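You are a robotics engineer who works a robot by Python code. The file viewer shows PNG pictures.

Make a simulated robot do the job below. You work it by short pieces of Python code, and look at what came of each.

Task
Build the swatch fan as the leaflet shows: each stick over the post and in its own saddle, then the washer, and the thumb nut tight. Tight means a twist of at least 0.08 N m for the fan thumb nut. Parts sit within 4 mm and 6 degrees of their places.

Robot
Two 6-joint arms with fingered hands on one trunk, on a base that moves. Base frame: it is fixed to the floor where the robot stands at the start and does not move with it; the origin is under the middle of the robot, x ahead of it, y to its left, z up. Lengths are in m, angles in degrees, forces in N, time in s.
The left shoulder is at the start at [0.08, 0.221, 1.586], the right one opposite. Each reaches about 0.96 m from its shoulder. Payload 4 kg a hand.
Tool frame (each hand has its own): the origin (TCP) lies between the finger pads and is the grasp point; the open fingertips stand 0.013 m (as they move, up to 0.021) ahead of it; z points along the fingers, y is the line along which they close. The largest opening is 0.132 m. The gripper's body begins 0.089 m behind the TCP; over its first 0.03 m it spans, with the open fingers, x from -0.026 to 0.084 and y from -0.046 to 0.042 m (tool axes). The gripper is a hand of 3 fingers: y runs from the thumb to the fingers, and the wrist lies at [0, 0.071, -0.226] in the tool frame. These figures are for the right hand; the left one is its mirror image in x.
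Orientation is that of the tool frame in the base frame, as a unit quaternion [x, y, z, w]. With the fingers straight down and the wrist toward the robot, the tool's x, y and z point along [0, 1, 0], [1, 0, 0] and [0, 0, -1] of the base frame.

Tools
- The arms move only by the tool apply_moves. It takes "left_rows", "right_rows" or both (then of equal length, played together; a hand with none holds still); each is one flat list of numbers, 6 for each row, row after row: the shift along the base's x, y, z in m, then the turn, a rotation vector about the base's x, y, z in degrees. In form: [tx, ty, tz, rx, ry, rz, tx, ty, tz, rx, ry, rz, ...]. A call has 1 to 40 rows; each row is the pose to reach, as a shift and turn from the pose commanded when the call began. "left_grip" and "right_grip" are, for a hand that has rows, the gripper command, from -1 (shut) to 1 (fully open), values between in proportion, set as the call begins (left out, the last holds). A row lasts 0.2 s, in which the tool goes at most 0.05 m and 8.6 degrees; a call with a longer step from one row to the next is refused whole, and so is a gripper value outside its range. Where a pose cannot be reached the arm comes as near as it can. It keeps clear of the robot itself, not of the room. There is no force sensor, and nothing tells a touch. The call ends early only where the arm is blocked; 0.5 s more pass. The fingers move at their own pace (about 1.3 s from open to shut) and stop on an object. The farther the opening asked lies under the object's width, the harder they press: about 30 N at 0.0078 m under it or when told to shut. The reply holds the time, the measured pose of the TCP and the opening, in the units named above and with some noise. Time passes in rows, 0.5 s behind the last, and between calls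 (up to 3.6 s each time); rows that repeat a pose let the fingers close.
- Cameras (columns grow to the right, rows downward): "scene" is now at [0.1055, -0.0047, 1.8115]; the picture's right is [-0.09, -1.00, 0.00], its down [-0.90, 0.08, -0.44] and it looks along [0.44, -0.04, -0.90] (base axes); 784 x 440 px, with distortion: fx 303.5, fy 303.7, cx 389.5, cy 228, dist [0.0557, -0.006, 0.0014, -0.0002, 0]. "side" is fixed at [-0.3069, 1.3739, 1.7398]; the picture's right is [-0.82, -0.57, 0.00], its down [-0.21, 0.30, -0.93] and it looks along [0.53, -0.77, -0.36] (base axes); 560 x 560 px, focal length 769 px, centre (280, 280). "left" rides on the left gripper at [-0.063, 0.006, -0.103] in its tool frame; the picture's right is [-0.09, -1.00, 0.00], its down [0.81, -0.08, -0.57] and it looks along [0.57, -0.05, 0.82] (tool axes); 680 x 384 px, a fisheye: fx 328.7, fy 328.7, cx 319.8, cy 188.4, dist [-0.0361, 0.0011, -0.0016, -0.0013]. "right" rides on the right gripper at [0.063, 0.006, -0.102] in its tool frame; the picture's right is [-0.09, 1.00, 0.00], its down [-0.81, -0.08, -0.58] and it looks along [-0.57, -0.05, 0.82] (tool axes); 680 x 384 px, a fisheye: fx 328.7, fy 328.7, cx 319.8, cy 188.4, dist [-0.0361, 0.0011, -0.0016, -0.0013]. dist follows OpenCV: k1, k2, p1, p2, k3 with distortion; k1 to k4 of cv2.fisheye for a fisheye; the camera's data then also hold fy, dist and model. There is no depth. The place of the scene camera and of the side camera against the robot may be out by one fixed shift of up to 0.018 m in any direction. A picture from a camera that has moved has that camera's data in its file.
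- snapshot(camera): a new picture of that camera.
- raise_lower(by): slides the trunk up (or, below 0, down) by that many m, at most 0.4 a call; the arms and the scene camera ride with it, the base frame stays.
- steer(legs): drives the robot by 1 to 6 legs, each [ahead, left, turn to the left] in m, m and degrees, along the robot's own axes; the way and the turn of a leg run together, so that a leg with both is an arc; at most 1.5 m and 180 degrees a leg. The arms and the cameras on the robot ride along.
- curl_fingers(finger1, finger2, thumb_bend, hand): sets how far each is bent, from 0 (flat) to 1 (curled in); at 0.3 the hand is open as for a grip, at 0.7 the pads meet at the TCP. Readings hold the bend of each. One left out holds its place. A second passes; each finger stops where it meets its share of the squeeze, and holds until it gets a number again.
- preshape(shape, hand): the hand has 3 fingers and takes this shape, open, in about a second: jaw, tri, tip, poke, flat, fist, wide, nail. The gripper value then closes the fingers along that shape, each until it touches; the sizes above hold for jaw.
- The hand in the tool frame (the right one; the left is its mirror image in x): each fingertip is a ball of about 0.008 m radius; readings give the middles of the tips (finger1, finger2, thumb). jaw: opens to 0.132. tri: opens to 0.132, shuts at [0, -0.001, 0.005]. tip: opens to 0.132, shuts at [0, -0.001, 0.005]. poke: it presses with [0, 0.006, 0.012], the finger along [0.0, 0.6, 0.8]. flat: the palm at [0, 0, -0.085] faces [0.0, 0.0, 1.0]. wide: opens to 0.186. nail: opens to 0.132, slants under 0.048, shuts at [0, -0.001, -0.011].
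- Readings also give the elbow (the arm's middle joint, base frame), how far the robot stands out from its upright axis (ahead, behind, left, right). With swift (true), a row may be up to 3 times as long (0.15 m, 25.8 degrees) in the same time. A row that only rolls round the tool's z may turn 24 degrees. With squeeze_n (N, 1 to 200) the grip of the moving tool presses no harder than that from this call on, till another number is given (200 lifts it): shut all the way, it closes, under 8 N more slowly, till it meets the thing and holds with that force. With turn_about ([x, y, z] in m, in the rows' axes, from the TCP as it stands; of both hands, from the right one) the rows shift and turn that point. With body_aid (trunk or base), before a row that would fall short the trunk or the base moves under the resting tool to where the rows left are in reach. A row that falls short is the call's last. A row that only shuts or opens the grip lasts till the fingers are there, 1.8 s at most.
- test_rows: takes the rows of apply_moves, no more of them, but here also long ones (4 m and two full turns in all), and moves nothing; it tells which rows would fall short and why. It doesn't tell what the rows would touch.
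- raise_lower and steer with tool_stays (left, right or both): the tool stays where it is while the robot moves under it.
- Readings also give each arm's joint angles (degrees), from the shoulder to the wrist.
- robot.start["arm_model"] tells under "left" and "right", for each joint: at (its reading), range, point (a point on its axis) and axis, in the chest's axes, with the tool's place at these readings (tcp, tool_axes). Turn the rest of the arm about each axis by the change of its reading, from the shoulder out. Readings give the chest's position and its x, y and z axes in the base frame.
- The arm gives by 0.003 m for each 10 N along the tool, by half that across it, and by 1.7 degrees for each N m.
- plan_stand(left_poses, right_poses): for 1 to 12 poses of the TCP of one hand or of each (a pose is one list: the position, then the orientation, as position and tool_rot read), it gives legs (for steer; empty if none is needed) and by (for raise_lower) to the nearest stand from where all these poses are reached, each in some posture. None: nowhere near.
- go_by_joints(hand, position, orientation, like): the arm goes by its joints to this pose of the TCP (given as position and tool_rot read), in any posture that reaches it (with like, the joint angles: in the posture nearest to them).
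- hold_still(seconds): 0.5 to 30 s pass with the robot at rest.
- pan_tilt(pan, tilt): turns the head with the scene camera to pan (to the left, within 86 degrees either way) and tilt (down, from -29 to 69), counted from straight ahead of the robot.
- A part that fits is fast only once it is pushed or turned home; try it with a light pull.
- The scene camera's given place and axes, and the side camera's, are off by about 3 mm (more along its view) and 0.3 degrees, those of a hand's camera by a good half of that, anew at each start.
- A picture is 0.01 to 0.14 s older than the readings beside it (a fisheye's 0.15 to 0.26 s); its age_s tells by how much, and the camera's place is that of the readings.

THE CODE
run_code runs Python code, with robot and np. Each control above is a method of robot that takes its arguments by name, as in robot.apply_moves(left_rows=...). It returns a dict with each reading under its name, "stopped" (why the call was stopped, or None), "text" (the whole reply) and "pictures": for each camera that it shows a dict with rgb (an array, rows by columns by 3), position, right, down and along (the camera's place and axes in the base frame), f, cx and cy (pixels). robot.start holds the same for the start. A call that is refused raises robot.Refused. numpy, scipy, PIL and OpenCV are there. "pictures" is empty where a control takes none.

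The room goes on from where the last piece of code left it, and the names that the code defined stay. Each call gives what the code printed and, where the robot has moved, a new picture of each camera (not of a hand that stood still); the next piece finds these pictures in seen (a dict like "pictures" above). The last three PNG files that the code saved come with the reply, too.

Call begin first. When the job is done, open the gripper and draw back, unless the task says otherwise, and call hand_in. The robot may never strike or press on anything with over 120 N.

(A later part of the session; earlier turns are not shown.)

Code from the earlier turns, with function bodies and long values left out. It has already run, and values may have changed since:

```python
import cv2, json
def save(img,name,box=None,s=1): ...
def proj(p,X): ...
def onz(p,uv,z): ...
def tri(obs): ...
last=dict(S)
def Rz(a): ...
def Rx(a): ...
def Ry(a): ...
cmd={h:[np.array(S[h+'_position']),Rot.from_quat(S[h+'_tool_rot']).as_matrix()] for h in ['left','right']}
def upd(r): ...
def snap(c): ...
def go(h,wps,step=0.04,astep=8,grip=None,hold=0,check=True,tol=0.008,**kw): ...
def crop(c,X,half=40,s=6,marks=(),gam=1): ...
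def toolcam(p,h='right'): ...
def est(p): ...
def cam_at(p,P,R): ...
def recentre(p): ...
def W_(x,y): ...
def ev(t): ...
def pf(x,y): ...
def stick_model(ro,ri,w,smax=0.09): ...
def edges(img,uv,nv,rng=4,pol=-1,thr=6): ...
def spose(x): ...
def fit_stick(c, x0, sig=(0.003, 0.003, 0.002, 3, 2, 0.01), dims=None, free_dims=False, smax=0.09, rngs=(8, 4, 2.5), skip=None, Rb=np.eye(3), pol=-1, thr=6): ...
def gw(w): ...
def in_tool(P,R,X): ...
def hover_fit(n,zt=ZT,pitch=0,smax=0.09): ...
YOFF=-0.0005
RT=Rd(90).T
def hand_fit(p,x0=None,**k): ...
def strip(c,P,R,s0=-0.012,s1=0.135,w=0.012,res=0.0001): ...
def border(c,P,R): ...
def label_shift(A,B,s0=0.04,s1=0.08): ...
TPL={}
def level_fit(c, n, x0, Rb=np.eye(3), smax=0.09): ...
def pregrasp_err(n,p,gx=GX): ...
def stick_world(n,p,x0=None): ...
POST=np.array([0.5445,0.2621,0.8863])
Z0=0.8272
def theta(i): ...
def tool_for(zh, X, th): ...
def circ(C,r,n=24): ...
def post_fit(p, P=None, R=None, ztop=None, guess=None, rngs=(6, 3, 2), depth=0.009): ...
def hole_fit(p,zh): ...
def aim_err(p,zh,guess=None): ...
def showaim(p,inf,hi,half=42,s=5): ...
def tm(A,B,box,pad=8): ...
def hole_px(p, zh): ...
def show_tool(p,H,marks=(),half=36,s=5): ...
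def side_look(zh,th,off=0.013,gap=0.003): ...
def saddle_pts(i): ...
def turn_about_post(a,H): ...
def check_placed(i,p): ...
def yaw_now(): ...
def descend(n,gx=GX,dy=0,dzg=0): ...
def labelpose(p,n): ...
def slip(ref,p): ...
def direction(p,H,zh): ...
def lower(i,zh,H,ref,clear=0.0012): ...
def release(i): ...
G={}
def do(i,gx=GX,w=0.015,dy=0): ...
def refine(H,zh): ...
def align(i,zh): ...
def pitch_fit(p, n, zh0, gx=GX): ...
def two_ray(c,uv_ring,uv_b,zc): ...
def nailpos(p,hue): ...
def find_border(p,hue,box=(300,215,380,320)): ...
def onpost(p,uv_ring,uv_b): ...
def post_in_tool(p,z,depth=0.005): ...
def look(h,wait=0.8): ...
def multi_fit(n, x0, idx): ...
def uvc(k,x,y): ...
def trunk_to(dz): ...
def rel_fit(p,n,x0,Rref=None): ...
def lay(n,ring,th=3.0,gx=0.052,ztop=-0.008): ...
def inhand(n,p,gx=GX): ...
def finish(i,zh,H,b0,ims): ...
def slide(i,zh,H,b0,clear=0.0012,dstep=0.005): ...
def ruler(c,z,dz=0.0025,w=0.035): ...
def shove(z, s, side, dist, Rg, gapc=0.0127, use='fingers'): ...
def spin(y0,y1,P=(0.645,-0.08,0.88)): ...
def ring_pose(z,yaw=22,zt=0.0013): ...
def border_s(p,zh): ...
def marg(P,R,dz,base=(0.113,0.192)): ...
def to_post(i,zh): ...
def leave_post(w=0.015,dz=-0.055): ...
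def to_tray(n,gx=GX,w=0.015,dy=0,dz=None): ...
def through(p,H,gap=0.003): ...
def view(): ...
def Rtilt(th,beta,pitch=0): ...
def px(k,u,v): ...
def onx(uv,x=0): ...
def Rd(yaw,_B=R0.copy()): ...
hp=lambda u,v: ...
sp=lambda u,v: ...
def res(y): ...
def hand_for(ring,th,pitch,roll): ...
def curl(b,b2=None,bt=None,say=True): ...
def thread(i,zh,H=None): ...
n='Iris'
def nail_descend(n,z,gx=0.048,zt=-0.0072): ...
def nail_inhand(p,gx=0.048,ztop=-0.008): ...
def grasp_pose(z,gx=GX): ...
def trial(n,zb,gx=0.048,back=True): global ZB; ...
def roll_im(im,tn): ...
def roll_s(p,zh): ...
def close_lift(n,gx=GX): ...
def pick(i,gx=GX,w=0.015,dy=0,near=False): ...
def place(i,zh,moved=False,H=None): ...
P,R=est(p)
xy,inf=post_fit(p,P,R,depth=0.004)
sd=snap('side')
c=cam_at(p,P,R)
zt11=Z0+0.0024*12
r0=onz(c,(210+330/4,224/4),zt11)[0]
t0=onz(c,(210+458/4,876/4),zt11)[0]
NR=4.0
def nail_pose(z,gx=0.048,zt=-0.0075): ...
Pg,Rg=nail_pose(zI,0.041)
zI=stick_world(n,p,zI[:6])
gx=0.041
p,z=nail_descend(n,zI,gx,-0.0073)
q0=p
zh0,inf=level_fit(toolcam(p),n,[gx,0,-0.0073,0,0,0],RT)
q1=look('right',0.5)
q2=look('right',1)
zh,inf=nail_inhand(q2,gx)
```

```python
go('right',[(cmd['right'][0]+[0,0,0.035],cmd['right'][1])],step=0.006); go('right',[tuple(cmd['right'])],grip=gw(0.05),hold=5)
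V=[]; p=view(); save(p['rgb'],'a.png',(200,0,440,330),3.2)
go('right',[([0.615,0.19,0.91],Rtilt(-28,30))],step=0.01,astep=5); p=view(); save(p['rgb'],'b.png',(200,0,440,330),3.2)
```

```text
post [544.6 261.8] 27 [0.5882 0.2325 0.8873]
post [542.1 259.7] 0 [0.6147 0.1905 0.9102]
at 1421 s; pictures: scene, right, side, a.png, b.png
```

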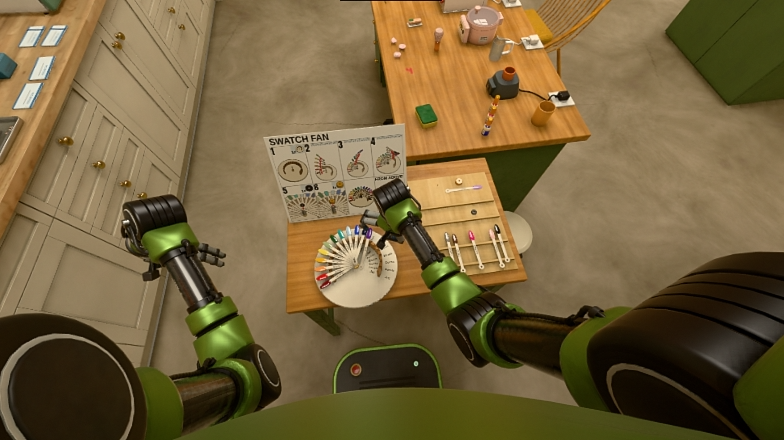

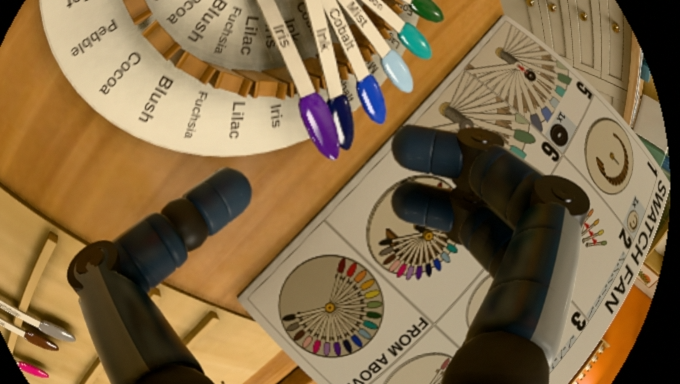

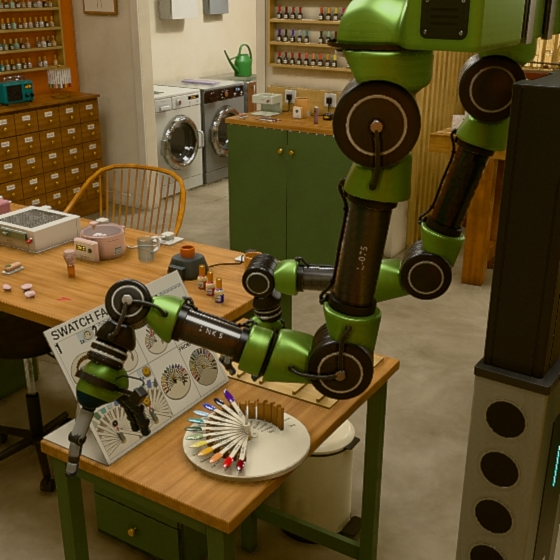

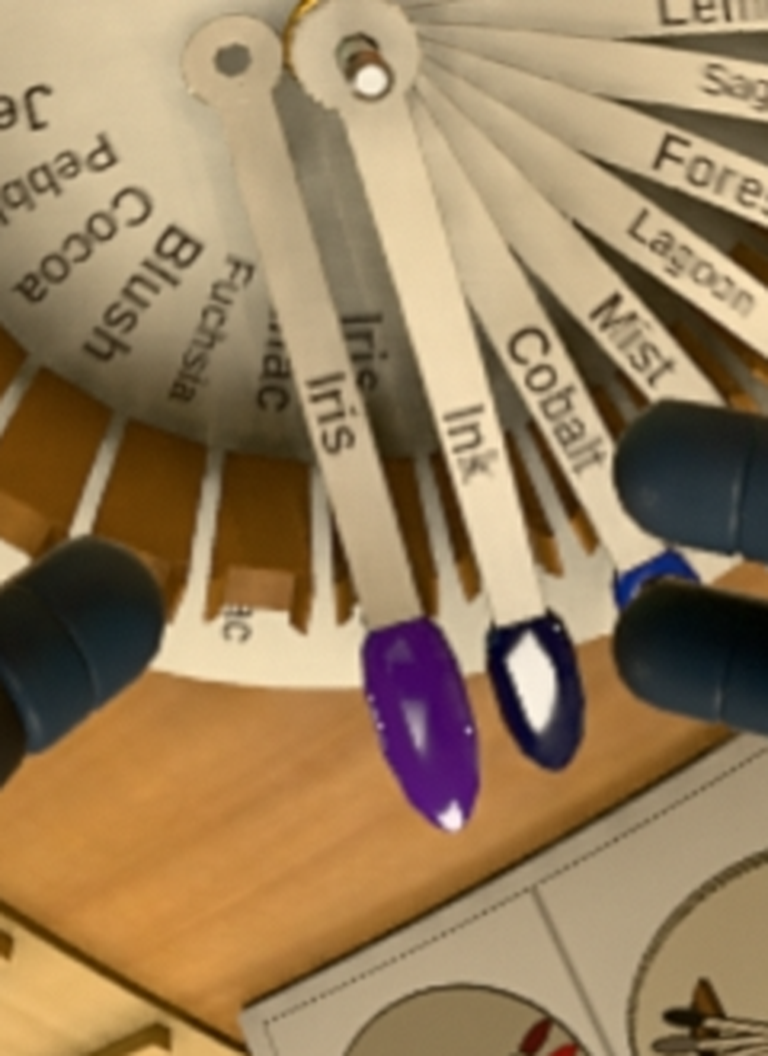

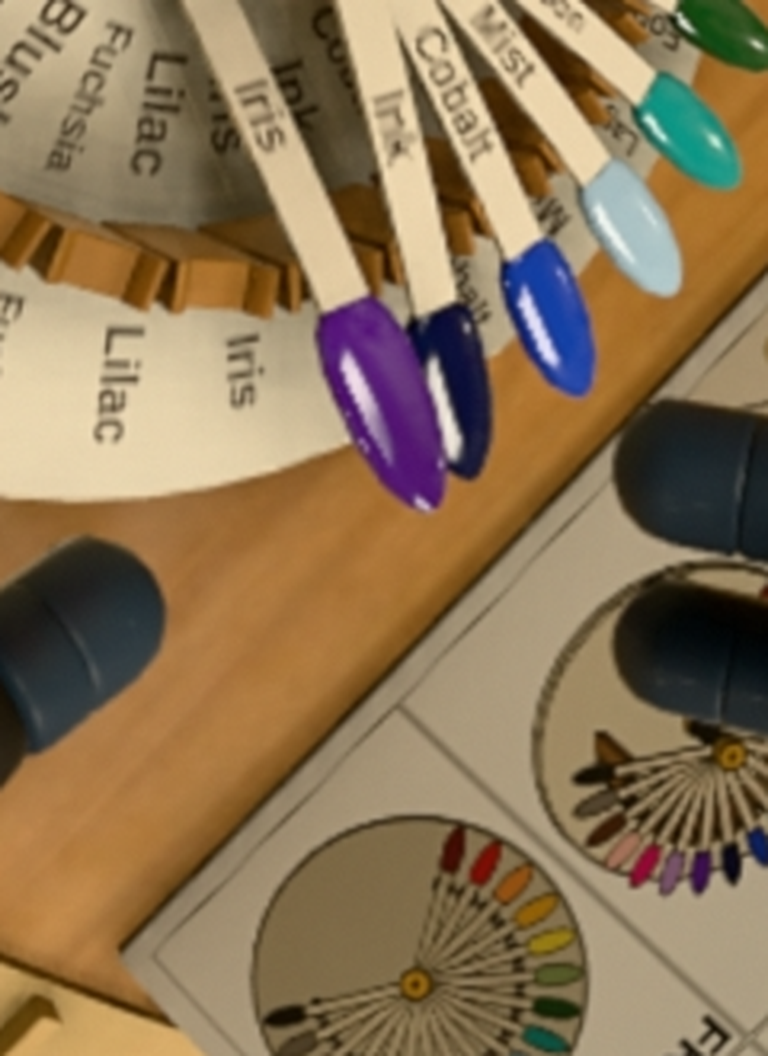

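```python
f=lambda u,v:np.array([200+u/3.2-0.5,v/3.2-0.5])
TIP,r=tri([(V[0],f(453,831)),(V[1],f(427,512))]); print(TIP,r)
BAS,r=tri([(V[0],f(395,623)),(V[1],f(347,306))]); print(BAS,r)
LAB,r=tri([(V[0],f(331,414)),(V[1],f(260,117))]); print(LAB,r)
RNG=onz(V[0],f(232,60),0.8242)[0]; print(RNG)
for a_,b_ in ((RNG,BAS),(RNG,TIP),(RNG,LAB),(BAS,TIP)):
    d=b_-a_; print(np.linalg.norm(d),np.degrees(np.arctan2(d[1],d[0])),np.degrees(np.arcsin(d[2]/np.linalg.norm(d))))
for X in (RNG,BAS,TIP): d=X-POST; print('r',np.linalg.norm(d[:2]),np.degrees(np.arctan2(d[1],d[0])))
d=BAS-RNG; x0=np.r_[RNG,np.degrees(np.arctan2(d[1],d[0])),-np.degrees(np.arcsin(d[2]/np.linalg.norm(d))),0]
zz,inf=level_fit(V[0],n,x0); print(zz[:5],inf['n'],inf['q'])
for k in (0,1):
    P_,R_=spose(x0); im=strip(V[k],P_,R_,0.090,0.098,0.0036); print(roll_im(im,1.0))
save(np.vstack([strip(V[k],*spose(x0)) for k in (0,1)]),'a.png',None,0.8)
NR=2.0; Pg,Rg=nail_pose(x0,0.107,-0.010); print(Pg,[round(marg(Pg+[0,0,h_],Rg,dz)) for dz in (-0.04,-0.06,-0.08) for h_ in (0,0.036)])
```

```text
[0.6495 0.203  0.8731] [array([-0.5, -0.7]), array([0.7, 0.5])]
[0.6171 0.2156 0.8596] [array([-0., -0.]), array([0., 0.])]
[0.587  0.2261 0.8463] [array([-0.3, -0.3]), array([0.3, 0.3])]
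[0.5357 0.2459 0.8242]
0.09373028319233297 -20.389453334040812 22.169452652346
0.13107093269579378 -20.637496416072885 21.89478063252218
0.0592266170111086 -21.06553384244362 21.875300590880617
0.037347078718956594 -21.25586380405659 21.203794388731918
r 0.018467057063643308 -118.48670988694022
r 0.08616192222829756 -32.64034602198823
r 0.12049170686279317 -29.370383987984763
[  0.536    0.2454   0.8223 -20.1463 -22.1695] [19, 18, 86] 0.86
-1.2
0.5
[0.6324 0.2108 0.8553] [19, 12, 15, 9, 11, 6]
at 1421 s; pictures: a.png
```

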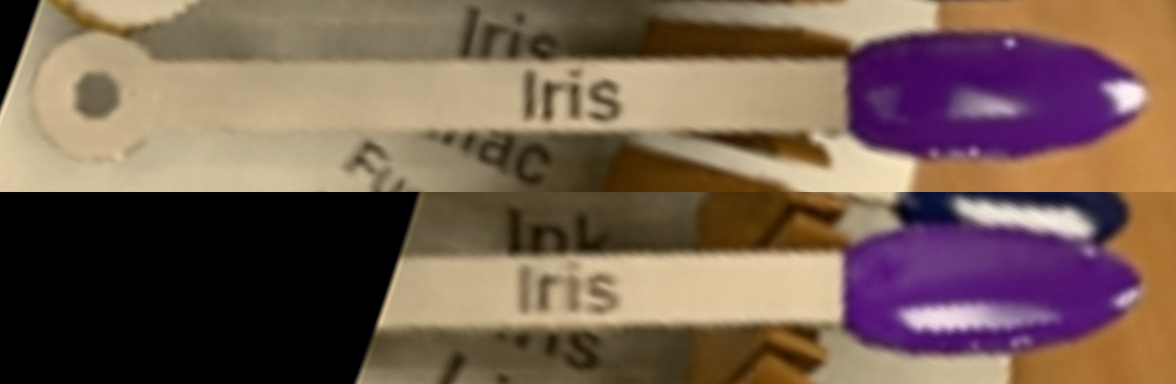

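```python
def tail_fit(p,n,x0,b_true=0.0938):
    # stick pose in the tool frame when the ring is out of view: label, nail border and shaft edges
    c=toolcam(p); z=np.array(x0,float)
    for it in range(3):
        P,R=spose(z); R=RT@R; im=strip(c,P,R,w=0.009)
        g=cv2.GaussianBlur(im[...,2].astype(np.float32),(0,0),2); ys=[]
        for a0,a1 in ((800,860),(940,1020)):
            pr=g[:,a0:a1].mean(1); d=np.gradient(pr); k=int(np.argmax([d[j]-d[j+90] for j in range(10,80)]))+10; ys.append((90-(k+45))*1e-4)
        sl=(ys[1]-ys[0])/0.015; z[1]+=ys[0]-0.071*sl*0.5; z[3]+=0.5*np.degrees(sl)
        sh,q=label_shift(TPL[n],im); b=border_s(p,z)/1000; k=(b_true-0.06)/(b-0.06-sh)
        P,R=spose(z); R=RT@R; L=P+(0.06+sh)*R[:,0]; L=c['position']+(L-c['position'])*k; z[:3]=L-0.06*R[:,0]
    print('tail',(z[:3]*1000).round(2),round(z[3],2),'q',round(q,2),'b',b,'sh',round(sh*1000,2),np.round(ys,4)); return z,im
gx=0.112; xI=np.r_[0.5357,0.2459,0.8240,-20.5,-22.0,0]; Pg,Rg=nail_pose(xI,gx,-0.0097); nrm=-Rg[:,2]
go('right',[(Pg+nrm*0.035+[0,0,0.005],Rg)],step=0.01,astep=5,grip=gw(0.019)); recentre(look('right'))
go('right',[(Pg+nrm*0.009,Rg)],step=0.004); p=look('right'); c=cam_at(p,*est(p)); print((est(p)[0]-Pg)@Rg*1000)
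zt_,im=tail_fit(p,n,[gx,-0.0005,-0.0007,0,0,0])
save(crop(c,BAS,110,4,[(np.array([TIP,BAS,LAB]),(0,255,0))])[0],'a.png'); save(im,'b.png',None,0.8)
```

```text
[ 0.3901  1.3723 -9.0157]
tail [112.64  -1.73  -3.76] 0.19 q 0.51 b 0.0937 sh 0.0 [0. 0.]
at 1427 s; pictures: scene, right, side, a.png, b.png
```

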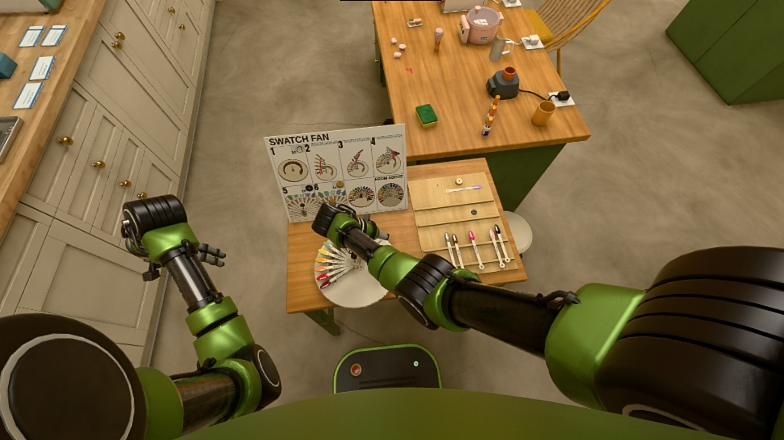

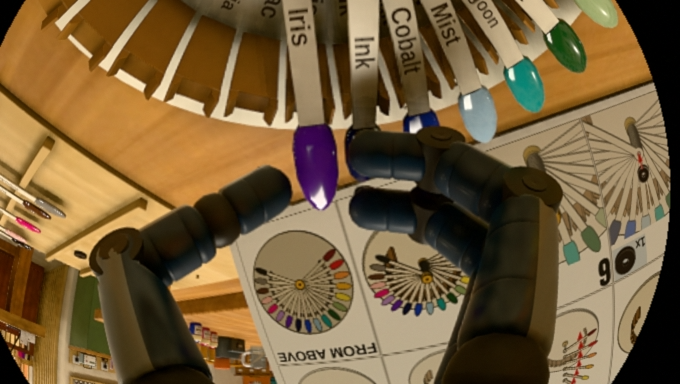

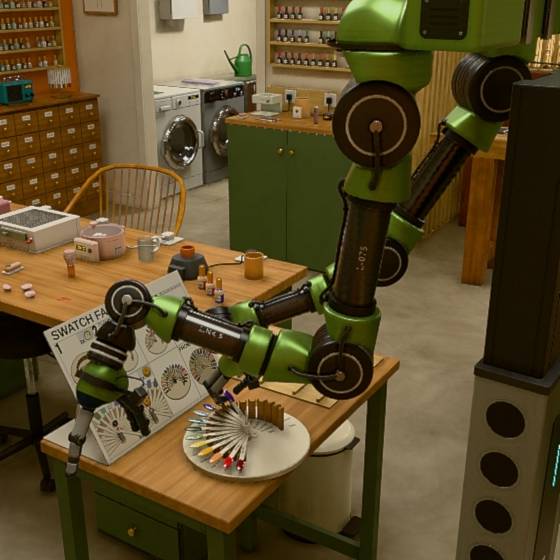

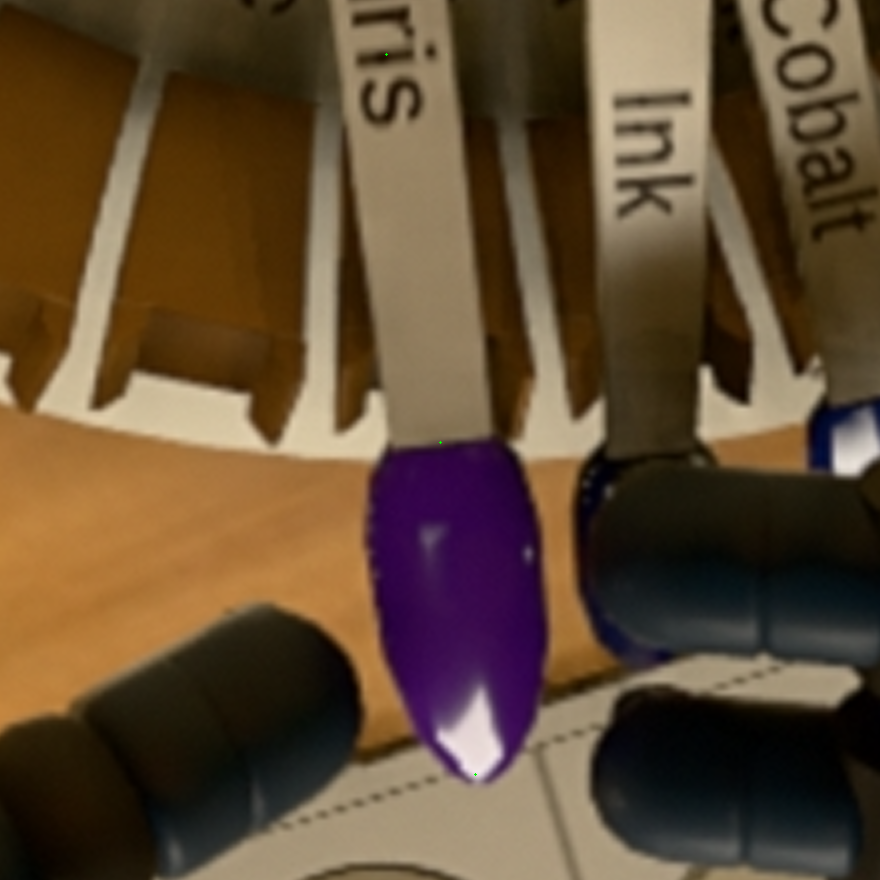

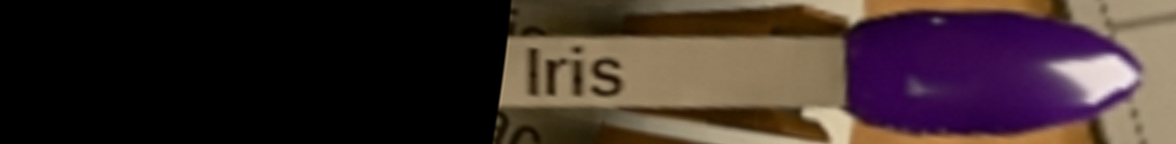

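```python
recentre(p); P,R=cmd['right']; go('right',[(P+R@[0.0003,-0.001,0.008],R)],step=0.002); q0=look('right',0.6); z0_,im=tail_fit(q0,n,[gx,-0.0005,-0.010,0,0,0]); print((est(q0)[0]-Pg)@Rg*1000)
go('right',[tuple(cmd['right'])],grip=-1,squeeze_n=5,hold=10); q1=look('right',0.5); print(last['right_gripper_width'],q1['tips'].tolist())
go('right',[(cmd['right'][0]+[0,0,0.005],cmd['right'][1])],step=0.0015); q2=look('right',1); print(last['right_gripper_width'],q2['tips'].tolist())
save(np.hstack([q['rgb'][0:280,230:420] for q in (q0,q1,q2)]),'a.png',None,2.3)
```

```text
tail [112.48   0.41 -12.04] 0.0 q 0.51 b 0.0938 sh -0.01 [0. 0.]
[ 0.0574  0.1005 -1.1929]
0.0 [[0.0121, 0.0049, -0.0125], [-0.012, 0.0022, -0.0117], [-0.0001, -0.003, -0.0146]]
0.0 [[0.0114, 0.0036, -0.0122], [-0.0119, 0.0027, -0.0112], [-0.0002, -0.0033, -0.0122]]
at 1435 s; pictures: scene, right, side, a.png
```

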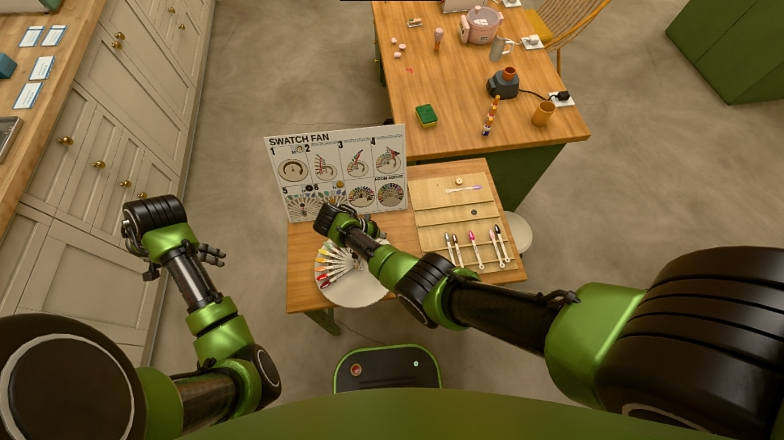

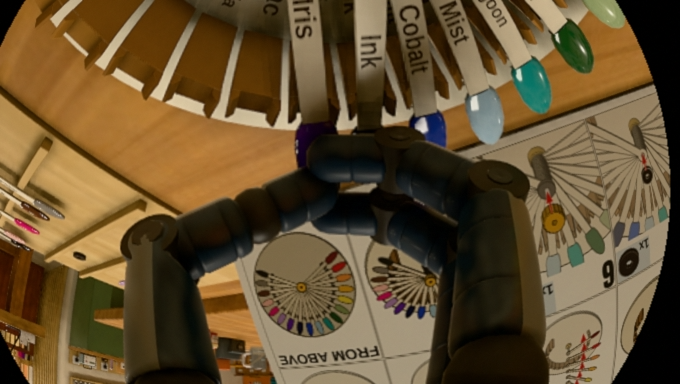

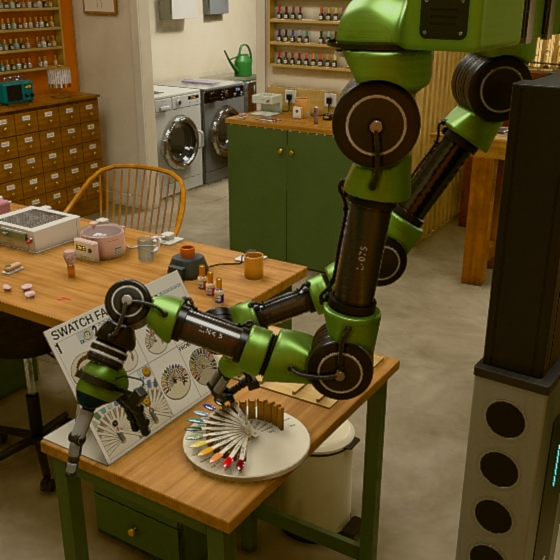

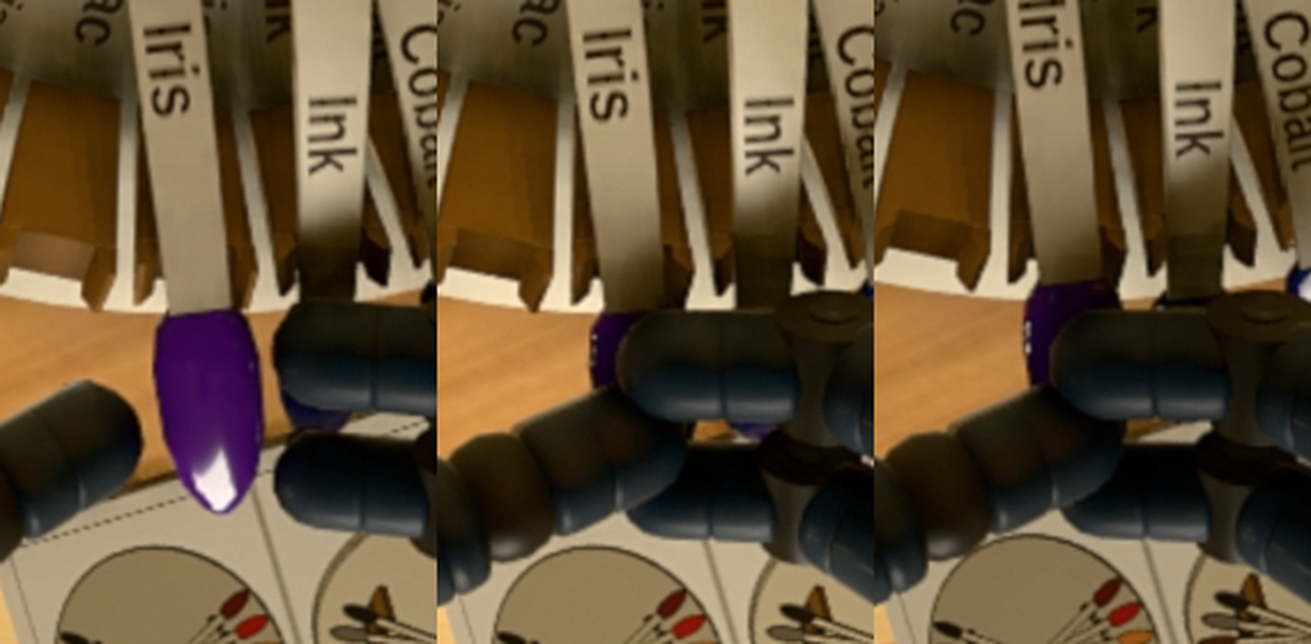

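```python
P,R=cmd['right']; go('right',[(P-R[:,2]*0.012,R)],step=0.003); go('right',[tuple(cmd['right'])],grip=gw(0.03),hold=3)
V=[]; p=look('right'); c=cam_at(p,*est(p)); V.append(c); save(crop(c,BAS,110,4,[(np.array([TIP,BAS,LAB]),(0,255,0))])[0],'a.png')
go('right',[([0.625,0.19,0.915],Rtilt(-22,25,-10))],step=0.008,astep=5)
upd(robot.preshape(shape='tip',hand='right')); go('right',[tuple(cmd['right'])],grip=gw(0.016),hold=7,squeeze_n=8)
trunk_to(-0.07)
RS=Rz(-20.5)@Ry(-22); Rg=RS@Rx(78)@Rd(90); NP=BAS+RS@[0.0135,0,-0.0012]; Pg=NP-Rg@[0,-0.0003,0.0047]; Ppre=Pg-RS[:,1]*0.026; print(Pg,marg(Pg,Rg,-0.07))
for nm,m,r_0 in (('thumb k1',(0,-28,-17),11),('thumb k2',(0,-43,-47),12),('cam',(84,-20,-89),0),('cam box',(84,-46,-89),0),('cam in',(42,-15,-89),0),('body',(-26,-46,-119),0),('wrist',(0,71,-226),55)):
    for Pp in (Pg,Ppre):
        X=Pp+Rg@np.array(m)/1000; print(nm,X.round(3),'low',round(X[2]-r_0/1000,3),'r',round(np.linalg.norm(X[:2]-POST[:2]),3))
```

```text
trunk -0.07 [ 0.2  0.2 -0. ]
[0.6272 0.207  0.8647] 64.72772869156532
thumb k1 [0.628 0.183 0.843] low 0.832 r 0.115
thumb k1 [0.619 0.158 0.843] low 0.832 r 0.127
thumb k2 [0.619 0.151 0.835] low 0.823 r 0.134
thumb k2 [0.61  0.127 0.835] low 0.823 r 0.15
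cam [0.523 0.149 0.832] low 0.832 r 0.115
cam [0.514 0.124 0.832] low 0.832 r 0.141
cam box [0.53  0.14  0.809] low 0.809 r 0.123
cam box [0.521 0.116 0.809] low 0.809 r 0.148
cam in [0.558 0.137 0.853] low 0.853 r 0.126
cam in [0.549 0.112 0.853] low 0.853 r 0.15
body [0.613 0.078 0.856] low 0.856 r 0.196
body [0.604 0.054 0.856] low 0.856 r 0.217
wrist [0.514 0.029 0.973] low 0.918 r 0.235
wrist [0.505 0.005 0.973] low 0.918 r 0.26
at 1449 s; pictures: scene, right, left, side, a.png
```

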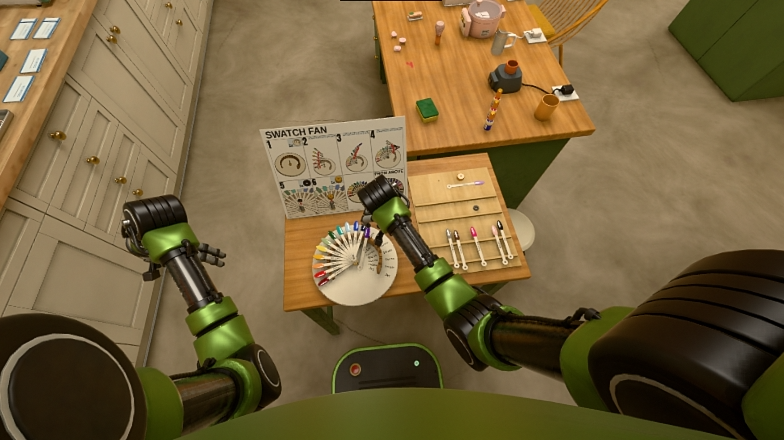

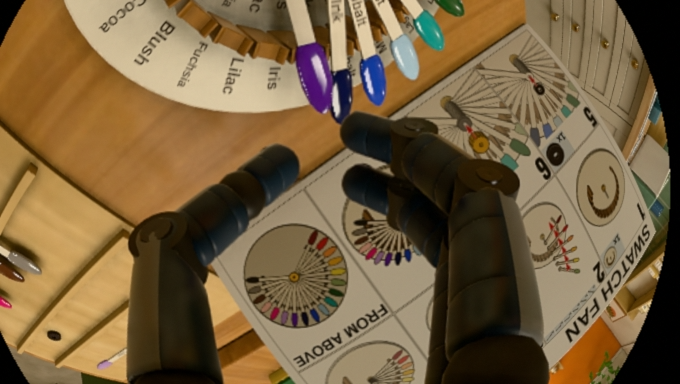

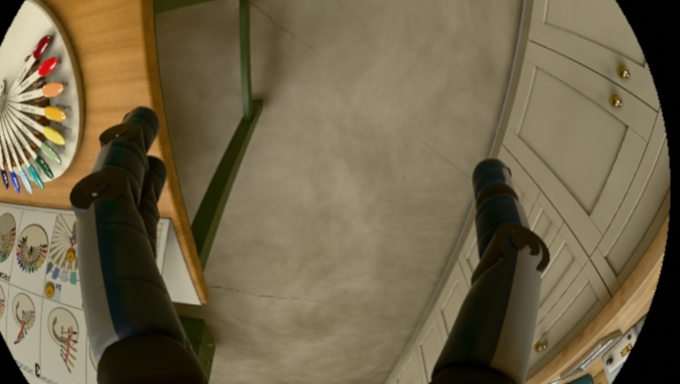

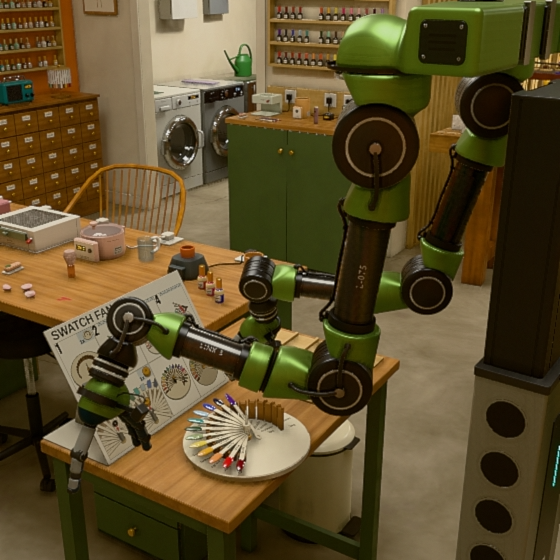

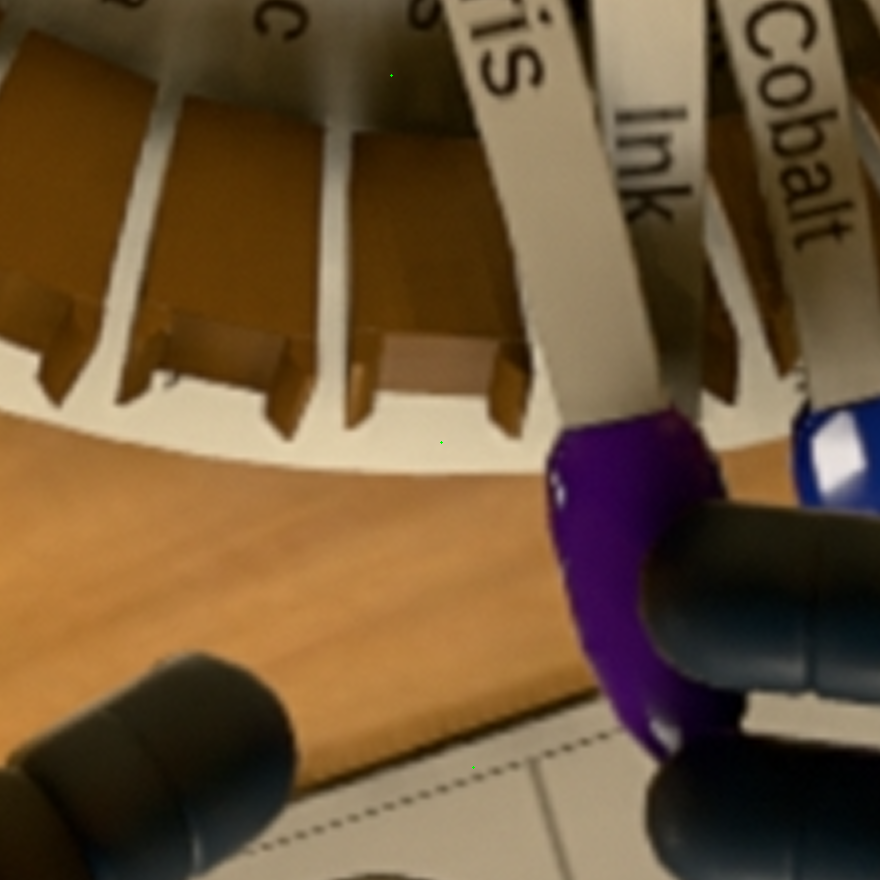

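```python
V=[]; p=view(); save(p['rgb'],'b.png',(230,0,410,180),5)
go('right',[([0.592,0.228,0.905],Rtilt(-25,3,0))],step=0.01,astep=5,grip=gw(0.05)); p=view(); save(p['rgb'],'a.png',(200,0,440,330),3.2)
```

```text
post [542.1 259.7] 0 [0.6252 0.1902 0.9149]
Traceback (most recent call last):
  File "code182", line 2, in <module>
    go('right',[([0.592,0.228,0.905],Rtilt(-25,3,0))],step=0.01,astep=5,grip=gw(0.05)); p=view(); save(p['rgb'],'a.png',(200,0,440,330),3.2)
    ~~^^^^^^^^^^^^^^^^^^^^^^^^^^^^^^^^^^^^^^^^^^^^^^^^^^^^^^^^^^^^^^^^^^^^^^^^^^^^^^^^
  File "code20", line 9, in go
    if 'every row is in reach' not in t: raise Short(t)
                                         ^^^^^^^^^^^^^^
Short: right hand would fall short: row 5, 6 (row 5: joint 5 at its end (1 is at the shoulder); short by 0.006 m and 3.0 degrees; the last pose is in reach with the trunk moved by 0.05 m; with body_aid the robot looks for a place from which the rows are in reach)
right fingertips at the last pose, as now bent (base frame): [[0.589, 0.248, 0.901], [0.61, 0.237, 0.901], [0.585, 0.213, 0.9]]
at 1449 s; pictures: scene, side, b.png
```

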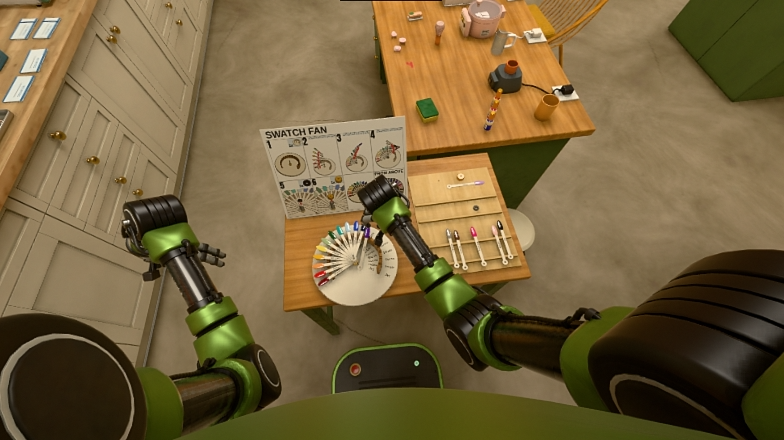

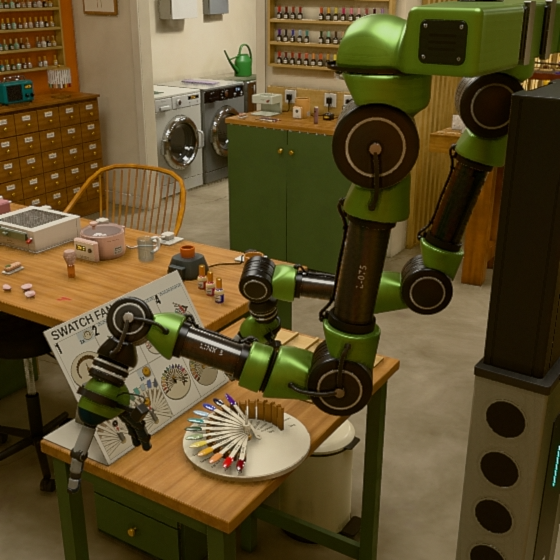

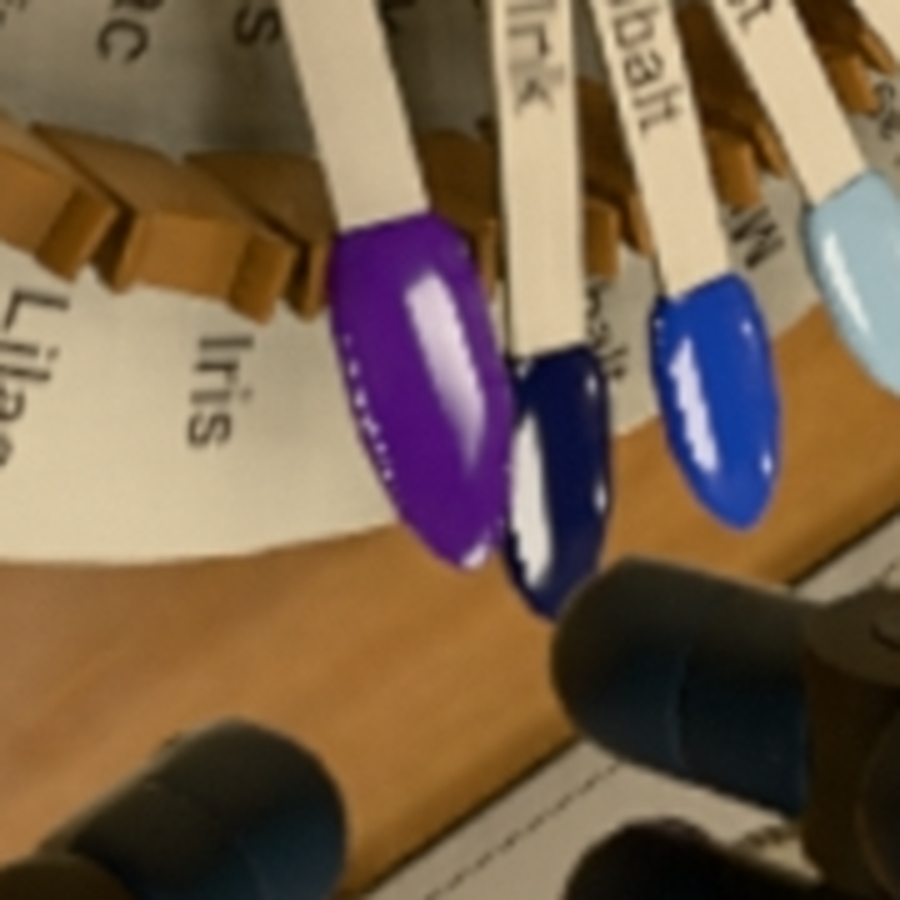

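```python
trunk_to(-0.03)
go('right',[([0.592,0.228,0.900],Rtilt(-25,3,0))],step=0.01,astep=5,grip=gw(0.05)); p=view(); save(p['rgb'],'a.png',(200,0,440,330),3.2)
```

```text
trunk -0.03 [-0.1 -0.1 -0.3]
post [544.9 261.3] 21 [0.5929 0.2281 0.8999]
at 1456 s; pictures: scene, right, left, side, a.png
```

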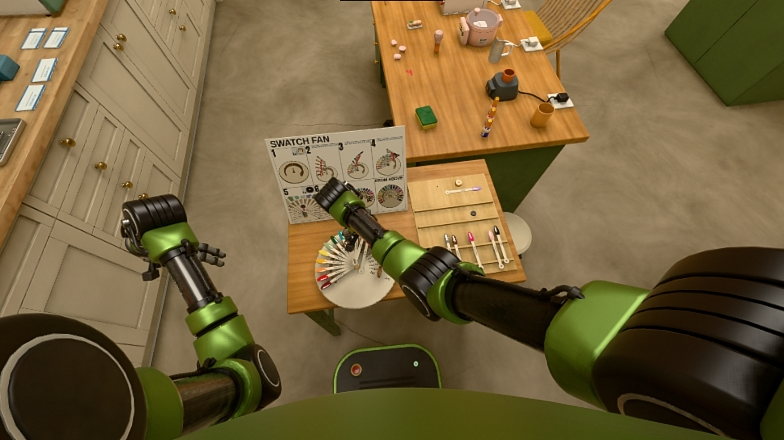

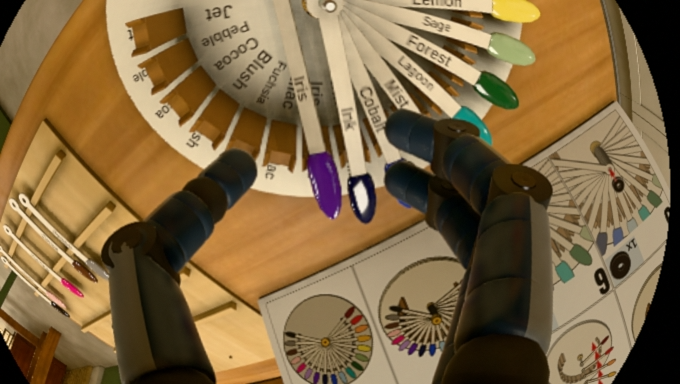

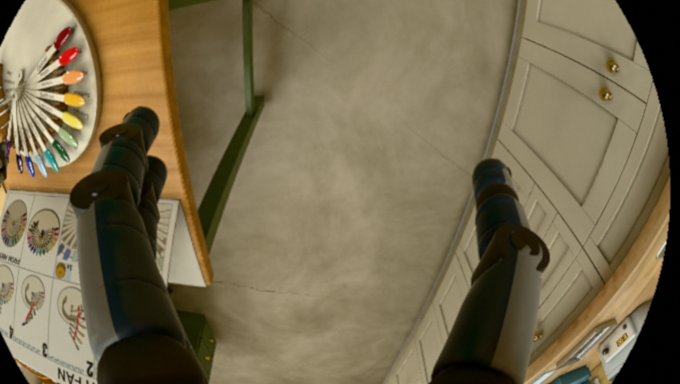

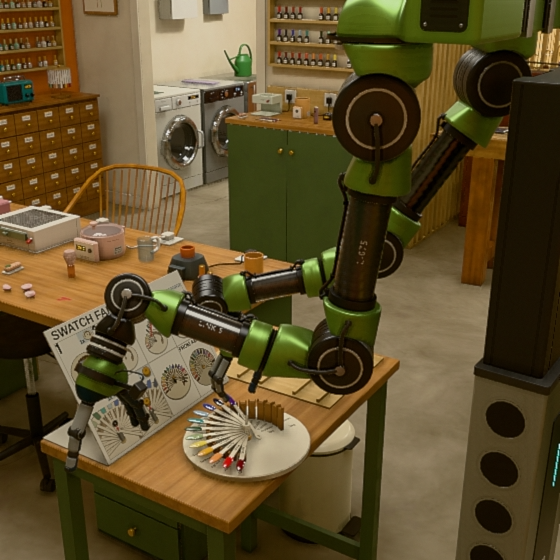

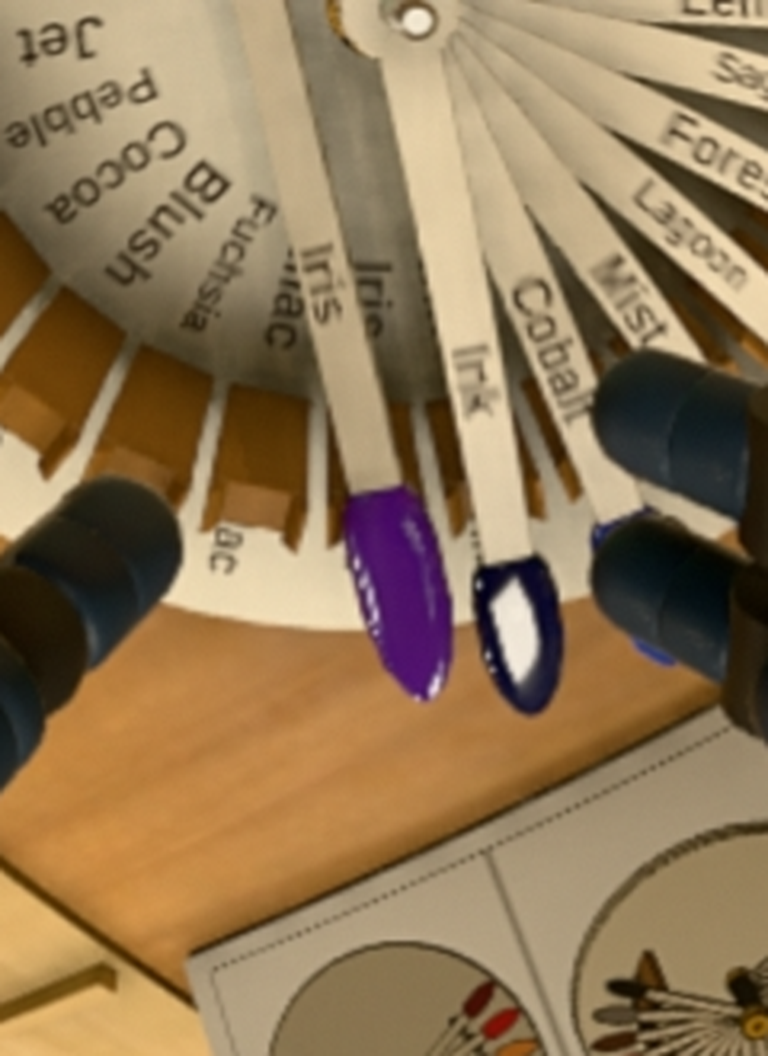

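```python
for ps in (135,150,165):
    for dz in (-0.02,-0.05,-0.08):
        print(ps,dz,[round(marg(np.r_[np.array(xy)+0.075*ev(ps)[:2],z_],Rd(ps),dz)) for xy,z_ in (((0.526,0.249),0.88),((0.526,0.249),0.835),((0.48,0.255),0.833),((0.425,0.25),0.833))])
print([round(marg([0.475,0.25,z_],Rd(88),dz)) for dz in (-0.03,-0.05,-0.07) for z_ in (0.814,0.86,0.89)])
go('right',[([0.575,0.232,0.905],Rd(85)),([0.54,0.245,0.91],Rd(120))],step=0.015,astep=6); p=look('right'); save(p['rgb'],'a.png',None,1.7)
```

```text
135 -0.02 [25, 32, 28, 23]
135 -0.05 [20, 27, 23, 18]
135 -0.08 [16, 23, 19, 14]
150 -0.02 [32, 39, 35, 30]
150 -0.05 [28, 35, 30, 25]
150 -0.08 [24, 30, 26, 21]
165 -0.02 [42, 48, 42, 34]
165 -0.05 [38, 44, 40, 34]
165 -0.08 [34, 40, 36, 30]
[16, 6, 1, 12, 3, -2, 8, -1, -5]
at 1459 s; pictures: scene, right, side, a.png
```

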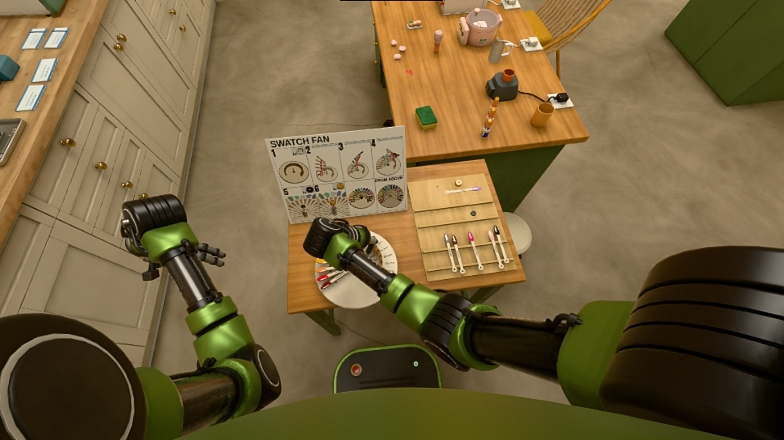

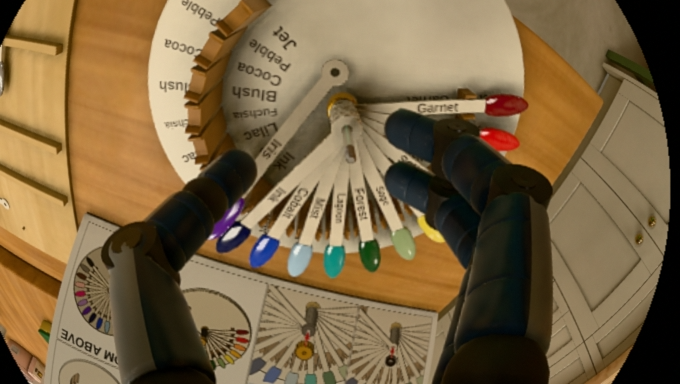

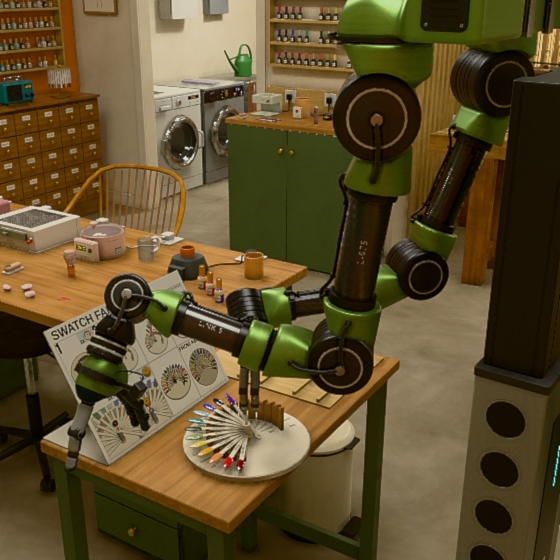

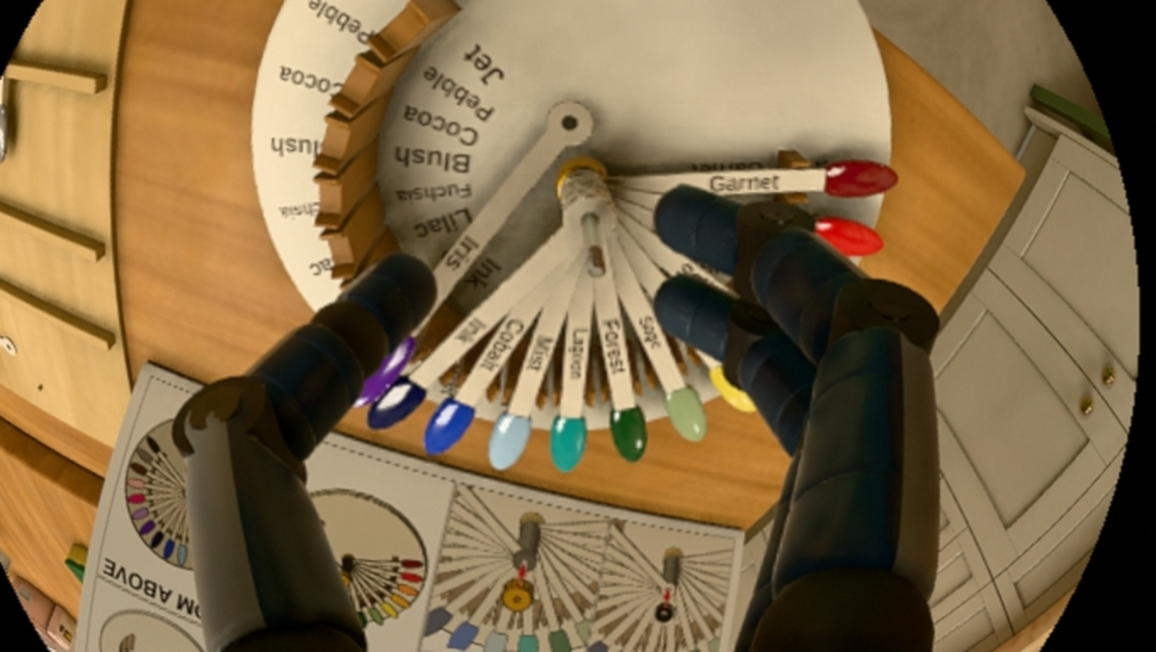

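```python
c=cam_at(p,*est(p)); RNG=onz(c,(569/1.7-0.3,122/1.7-0.3),0.8235)[0]; print(RNG,np.linalg.norm((RNG-POST)[:2]))
go('right',[([0.50,0.255,0.92],Rd(145)),([0.455,0.265,0.92],Rd(168))],step=0.02,astep=6)
curl(0.9,0.9,0.32); curl(0.9,0.9,0.32)
trunk_to(-0.04); p=look('right'); tt=p['tips'][2]; Rg=Rd(168); print(tt)
go('right',[(RNG+[0,0,0.075]-Rg@tt,Rg)],step=0.01); p=look('right'); c=cam_at(p,*est(p)); Pe,Re=est(p)
im=p['rgb'].copy()
for X,col in ((RNG,(0,255,0)),(Pe+Re@p['tips'][2],(255,0,0))): cv2.circle(im,tuple(int(round(v)) for v in proj(c,X)[0]),1,col,-1)
save(im,'a.png',None,1.7)
```

```text
[0.5242 0.2463 0.8235] 0.025712926108813063
  curl 0.9 0.0554 [[11.0, 10.8, 0.0], [-11.9, 10.7, -0.1], [0.3, -57.9, 5.1]]
  curl 0.9 0.0485 [[11.5, -12.5, -13.3], [-12.0, -11.8, -13.7], [0.3, -73.0, 3.8]]
trunk -0.04 [0.4 0.5 0. ]
[ 0.0003 -0.073   0.0038]
at 1470 s; pictures: scene, right, left, side, a.png
```

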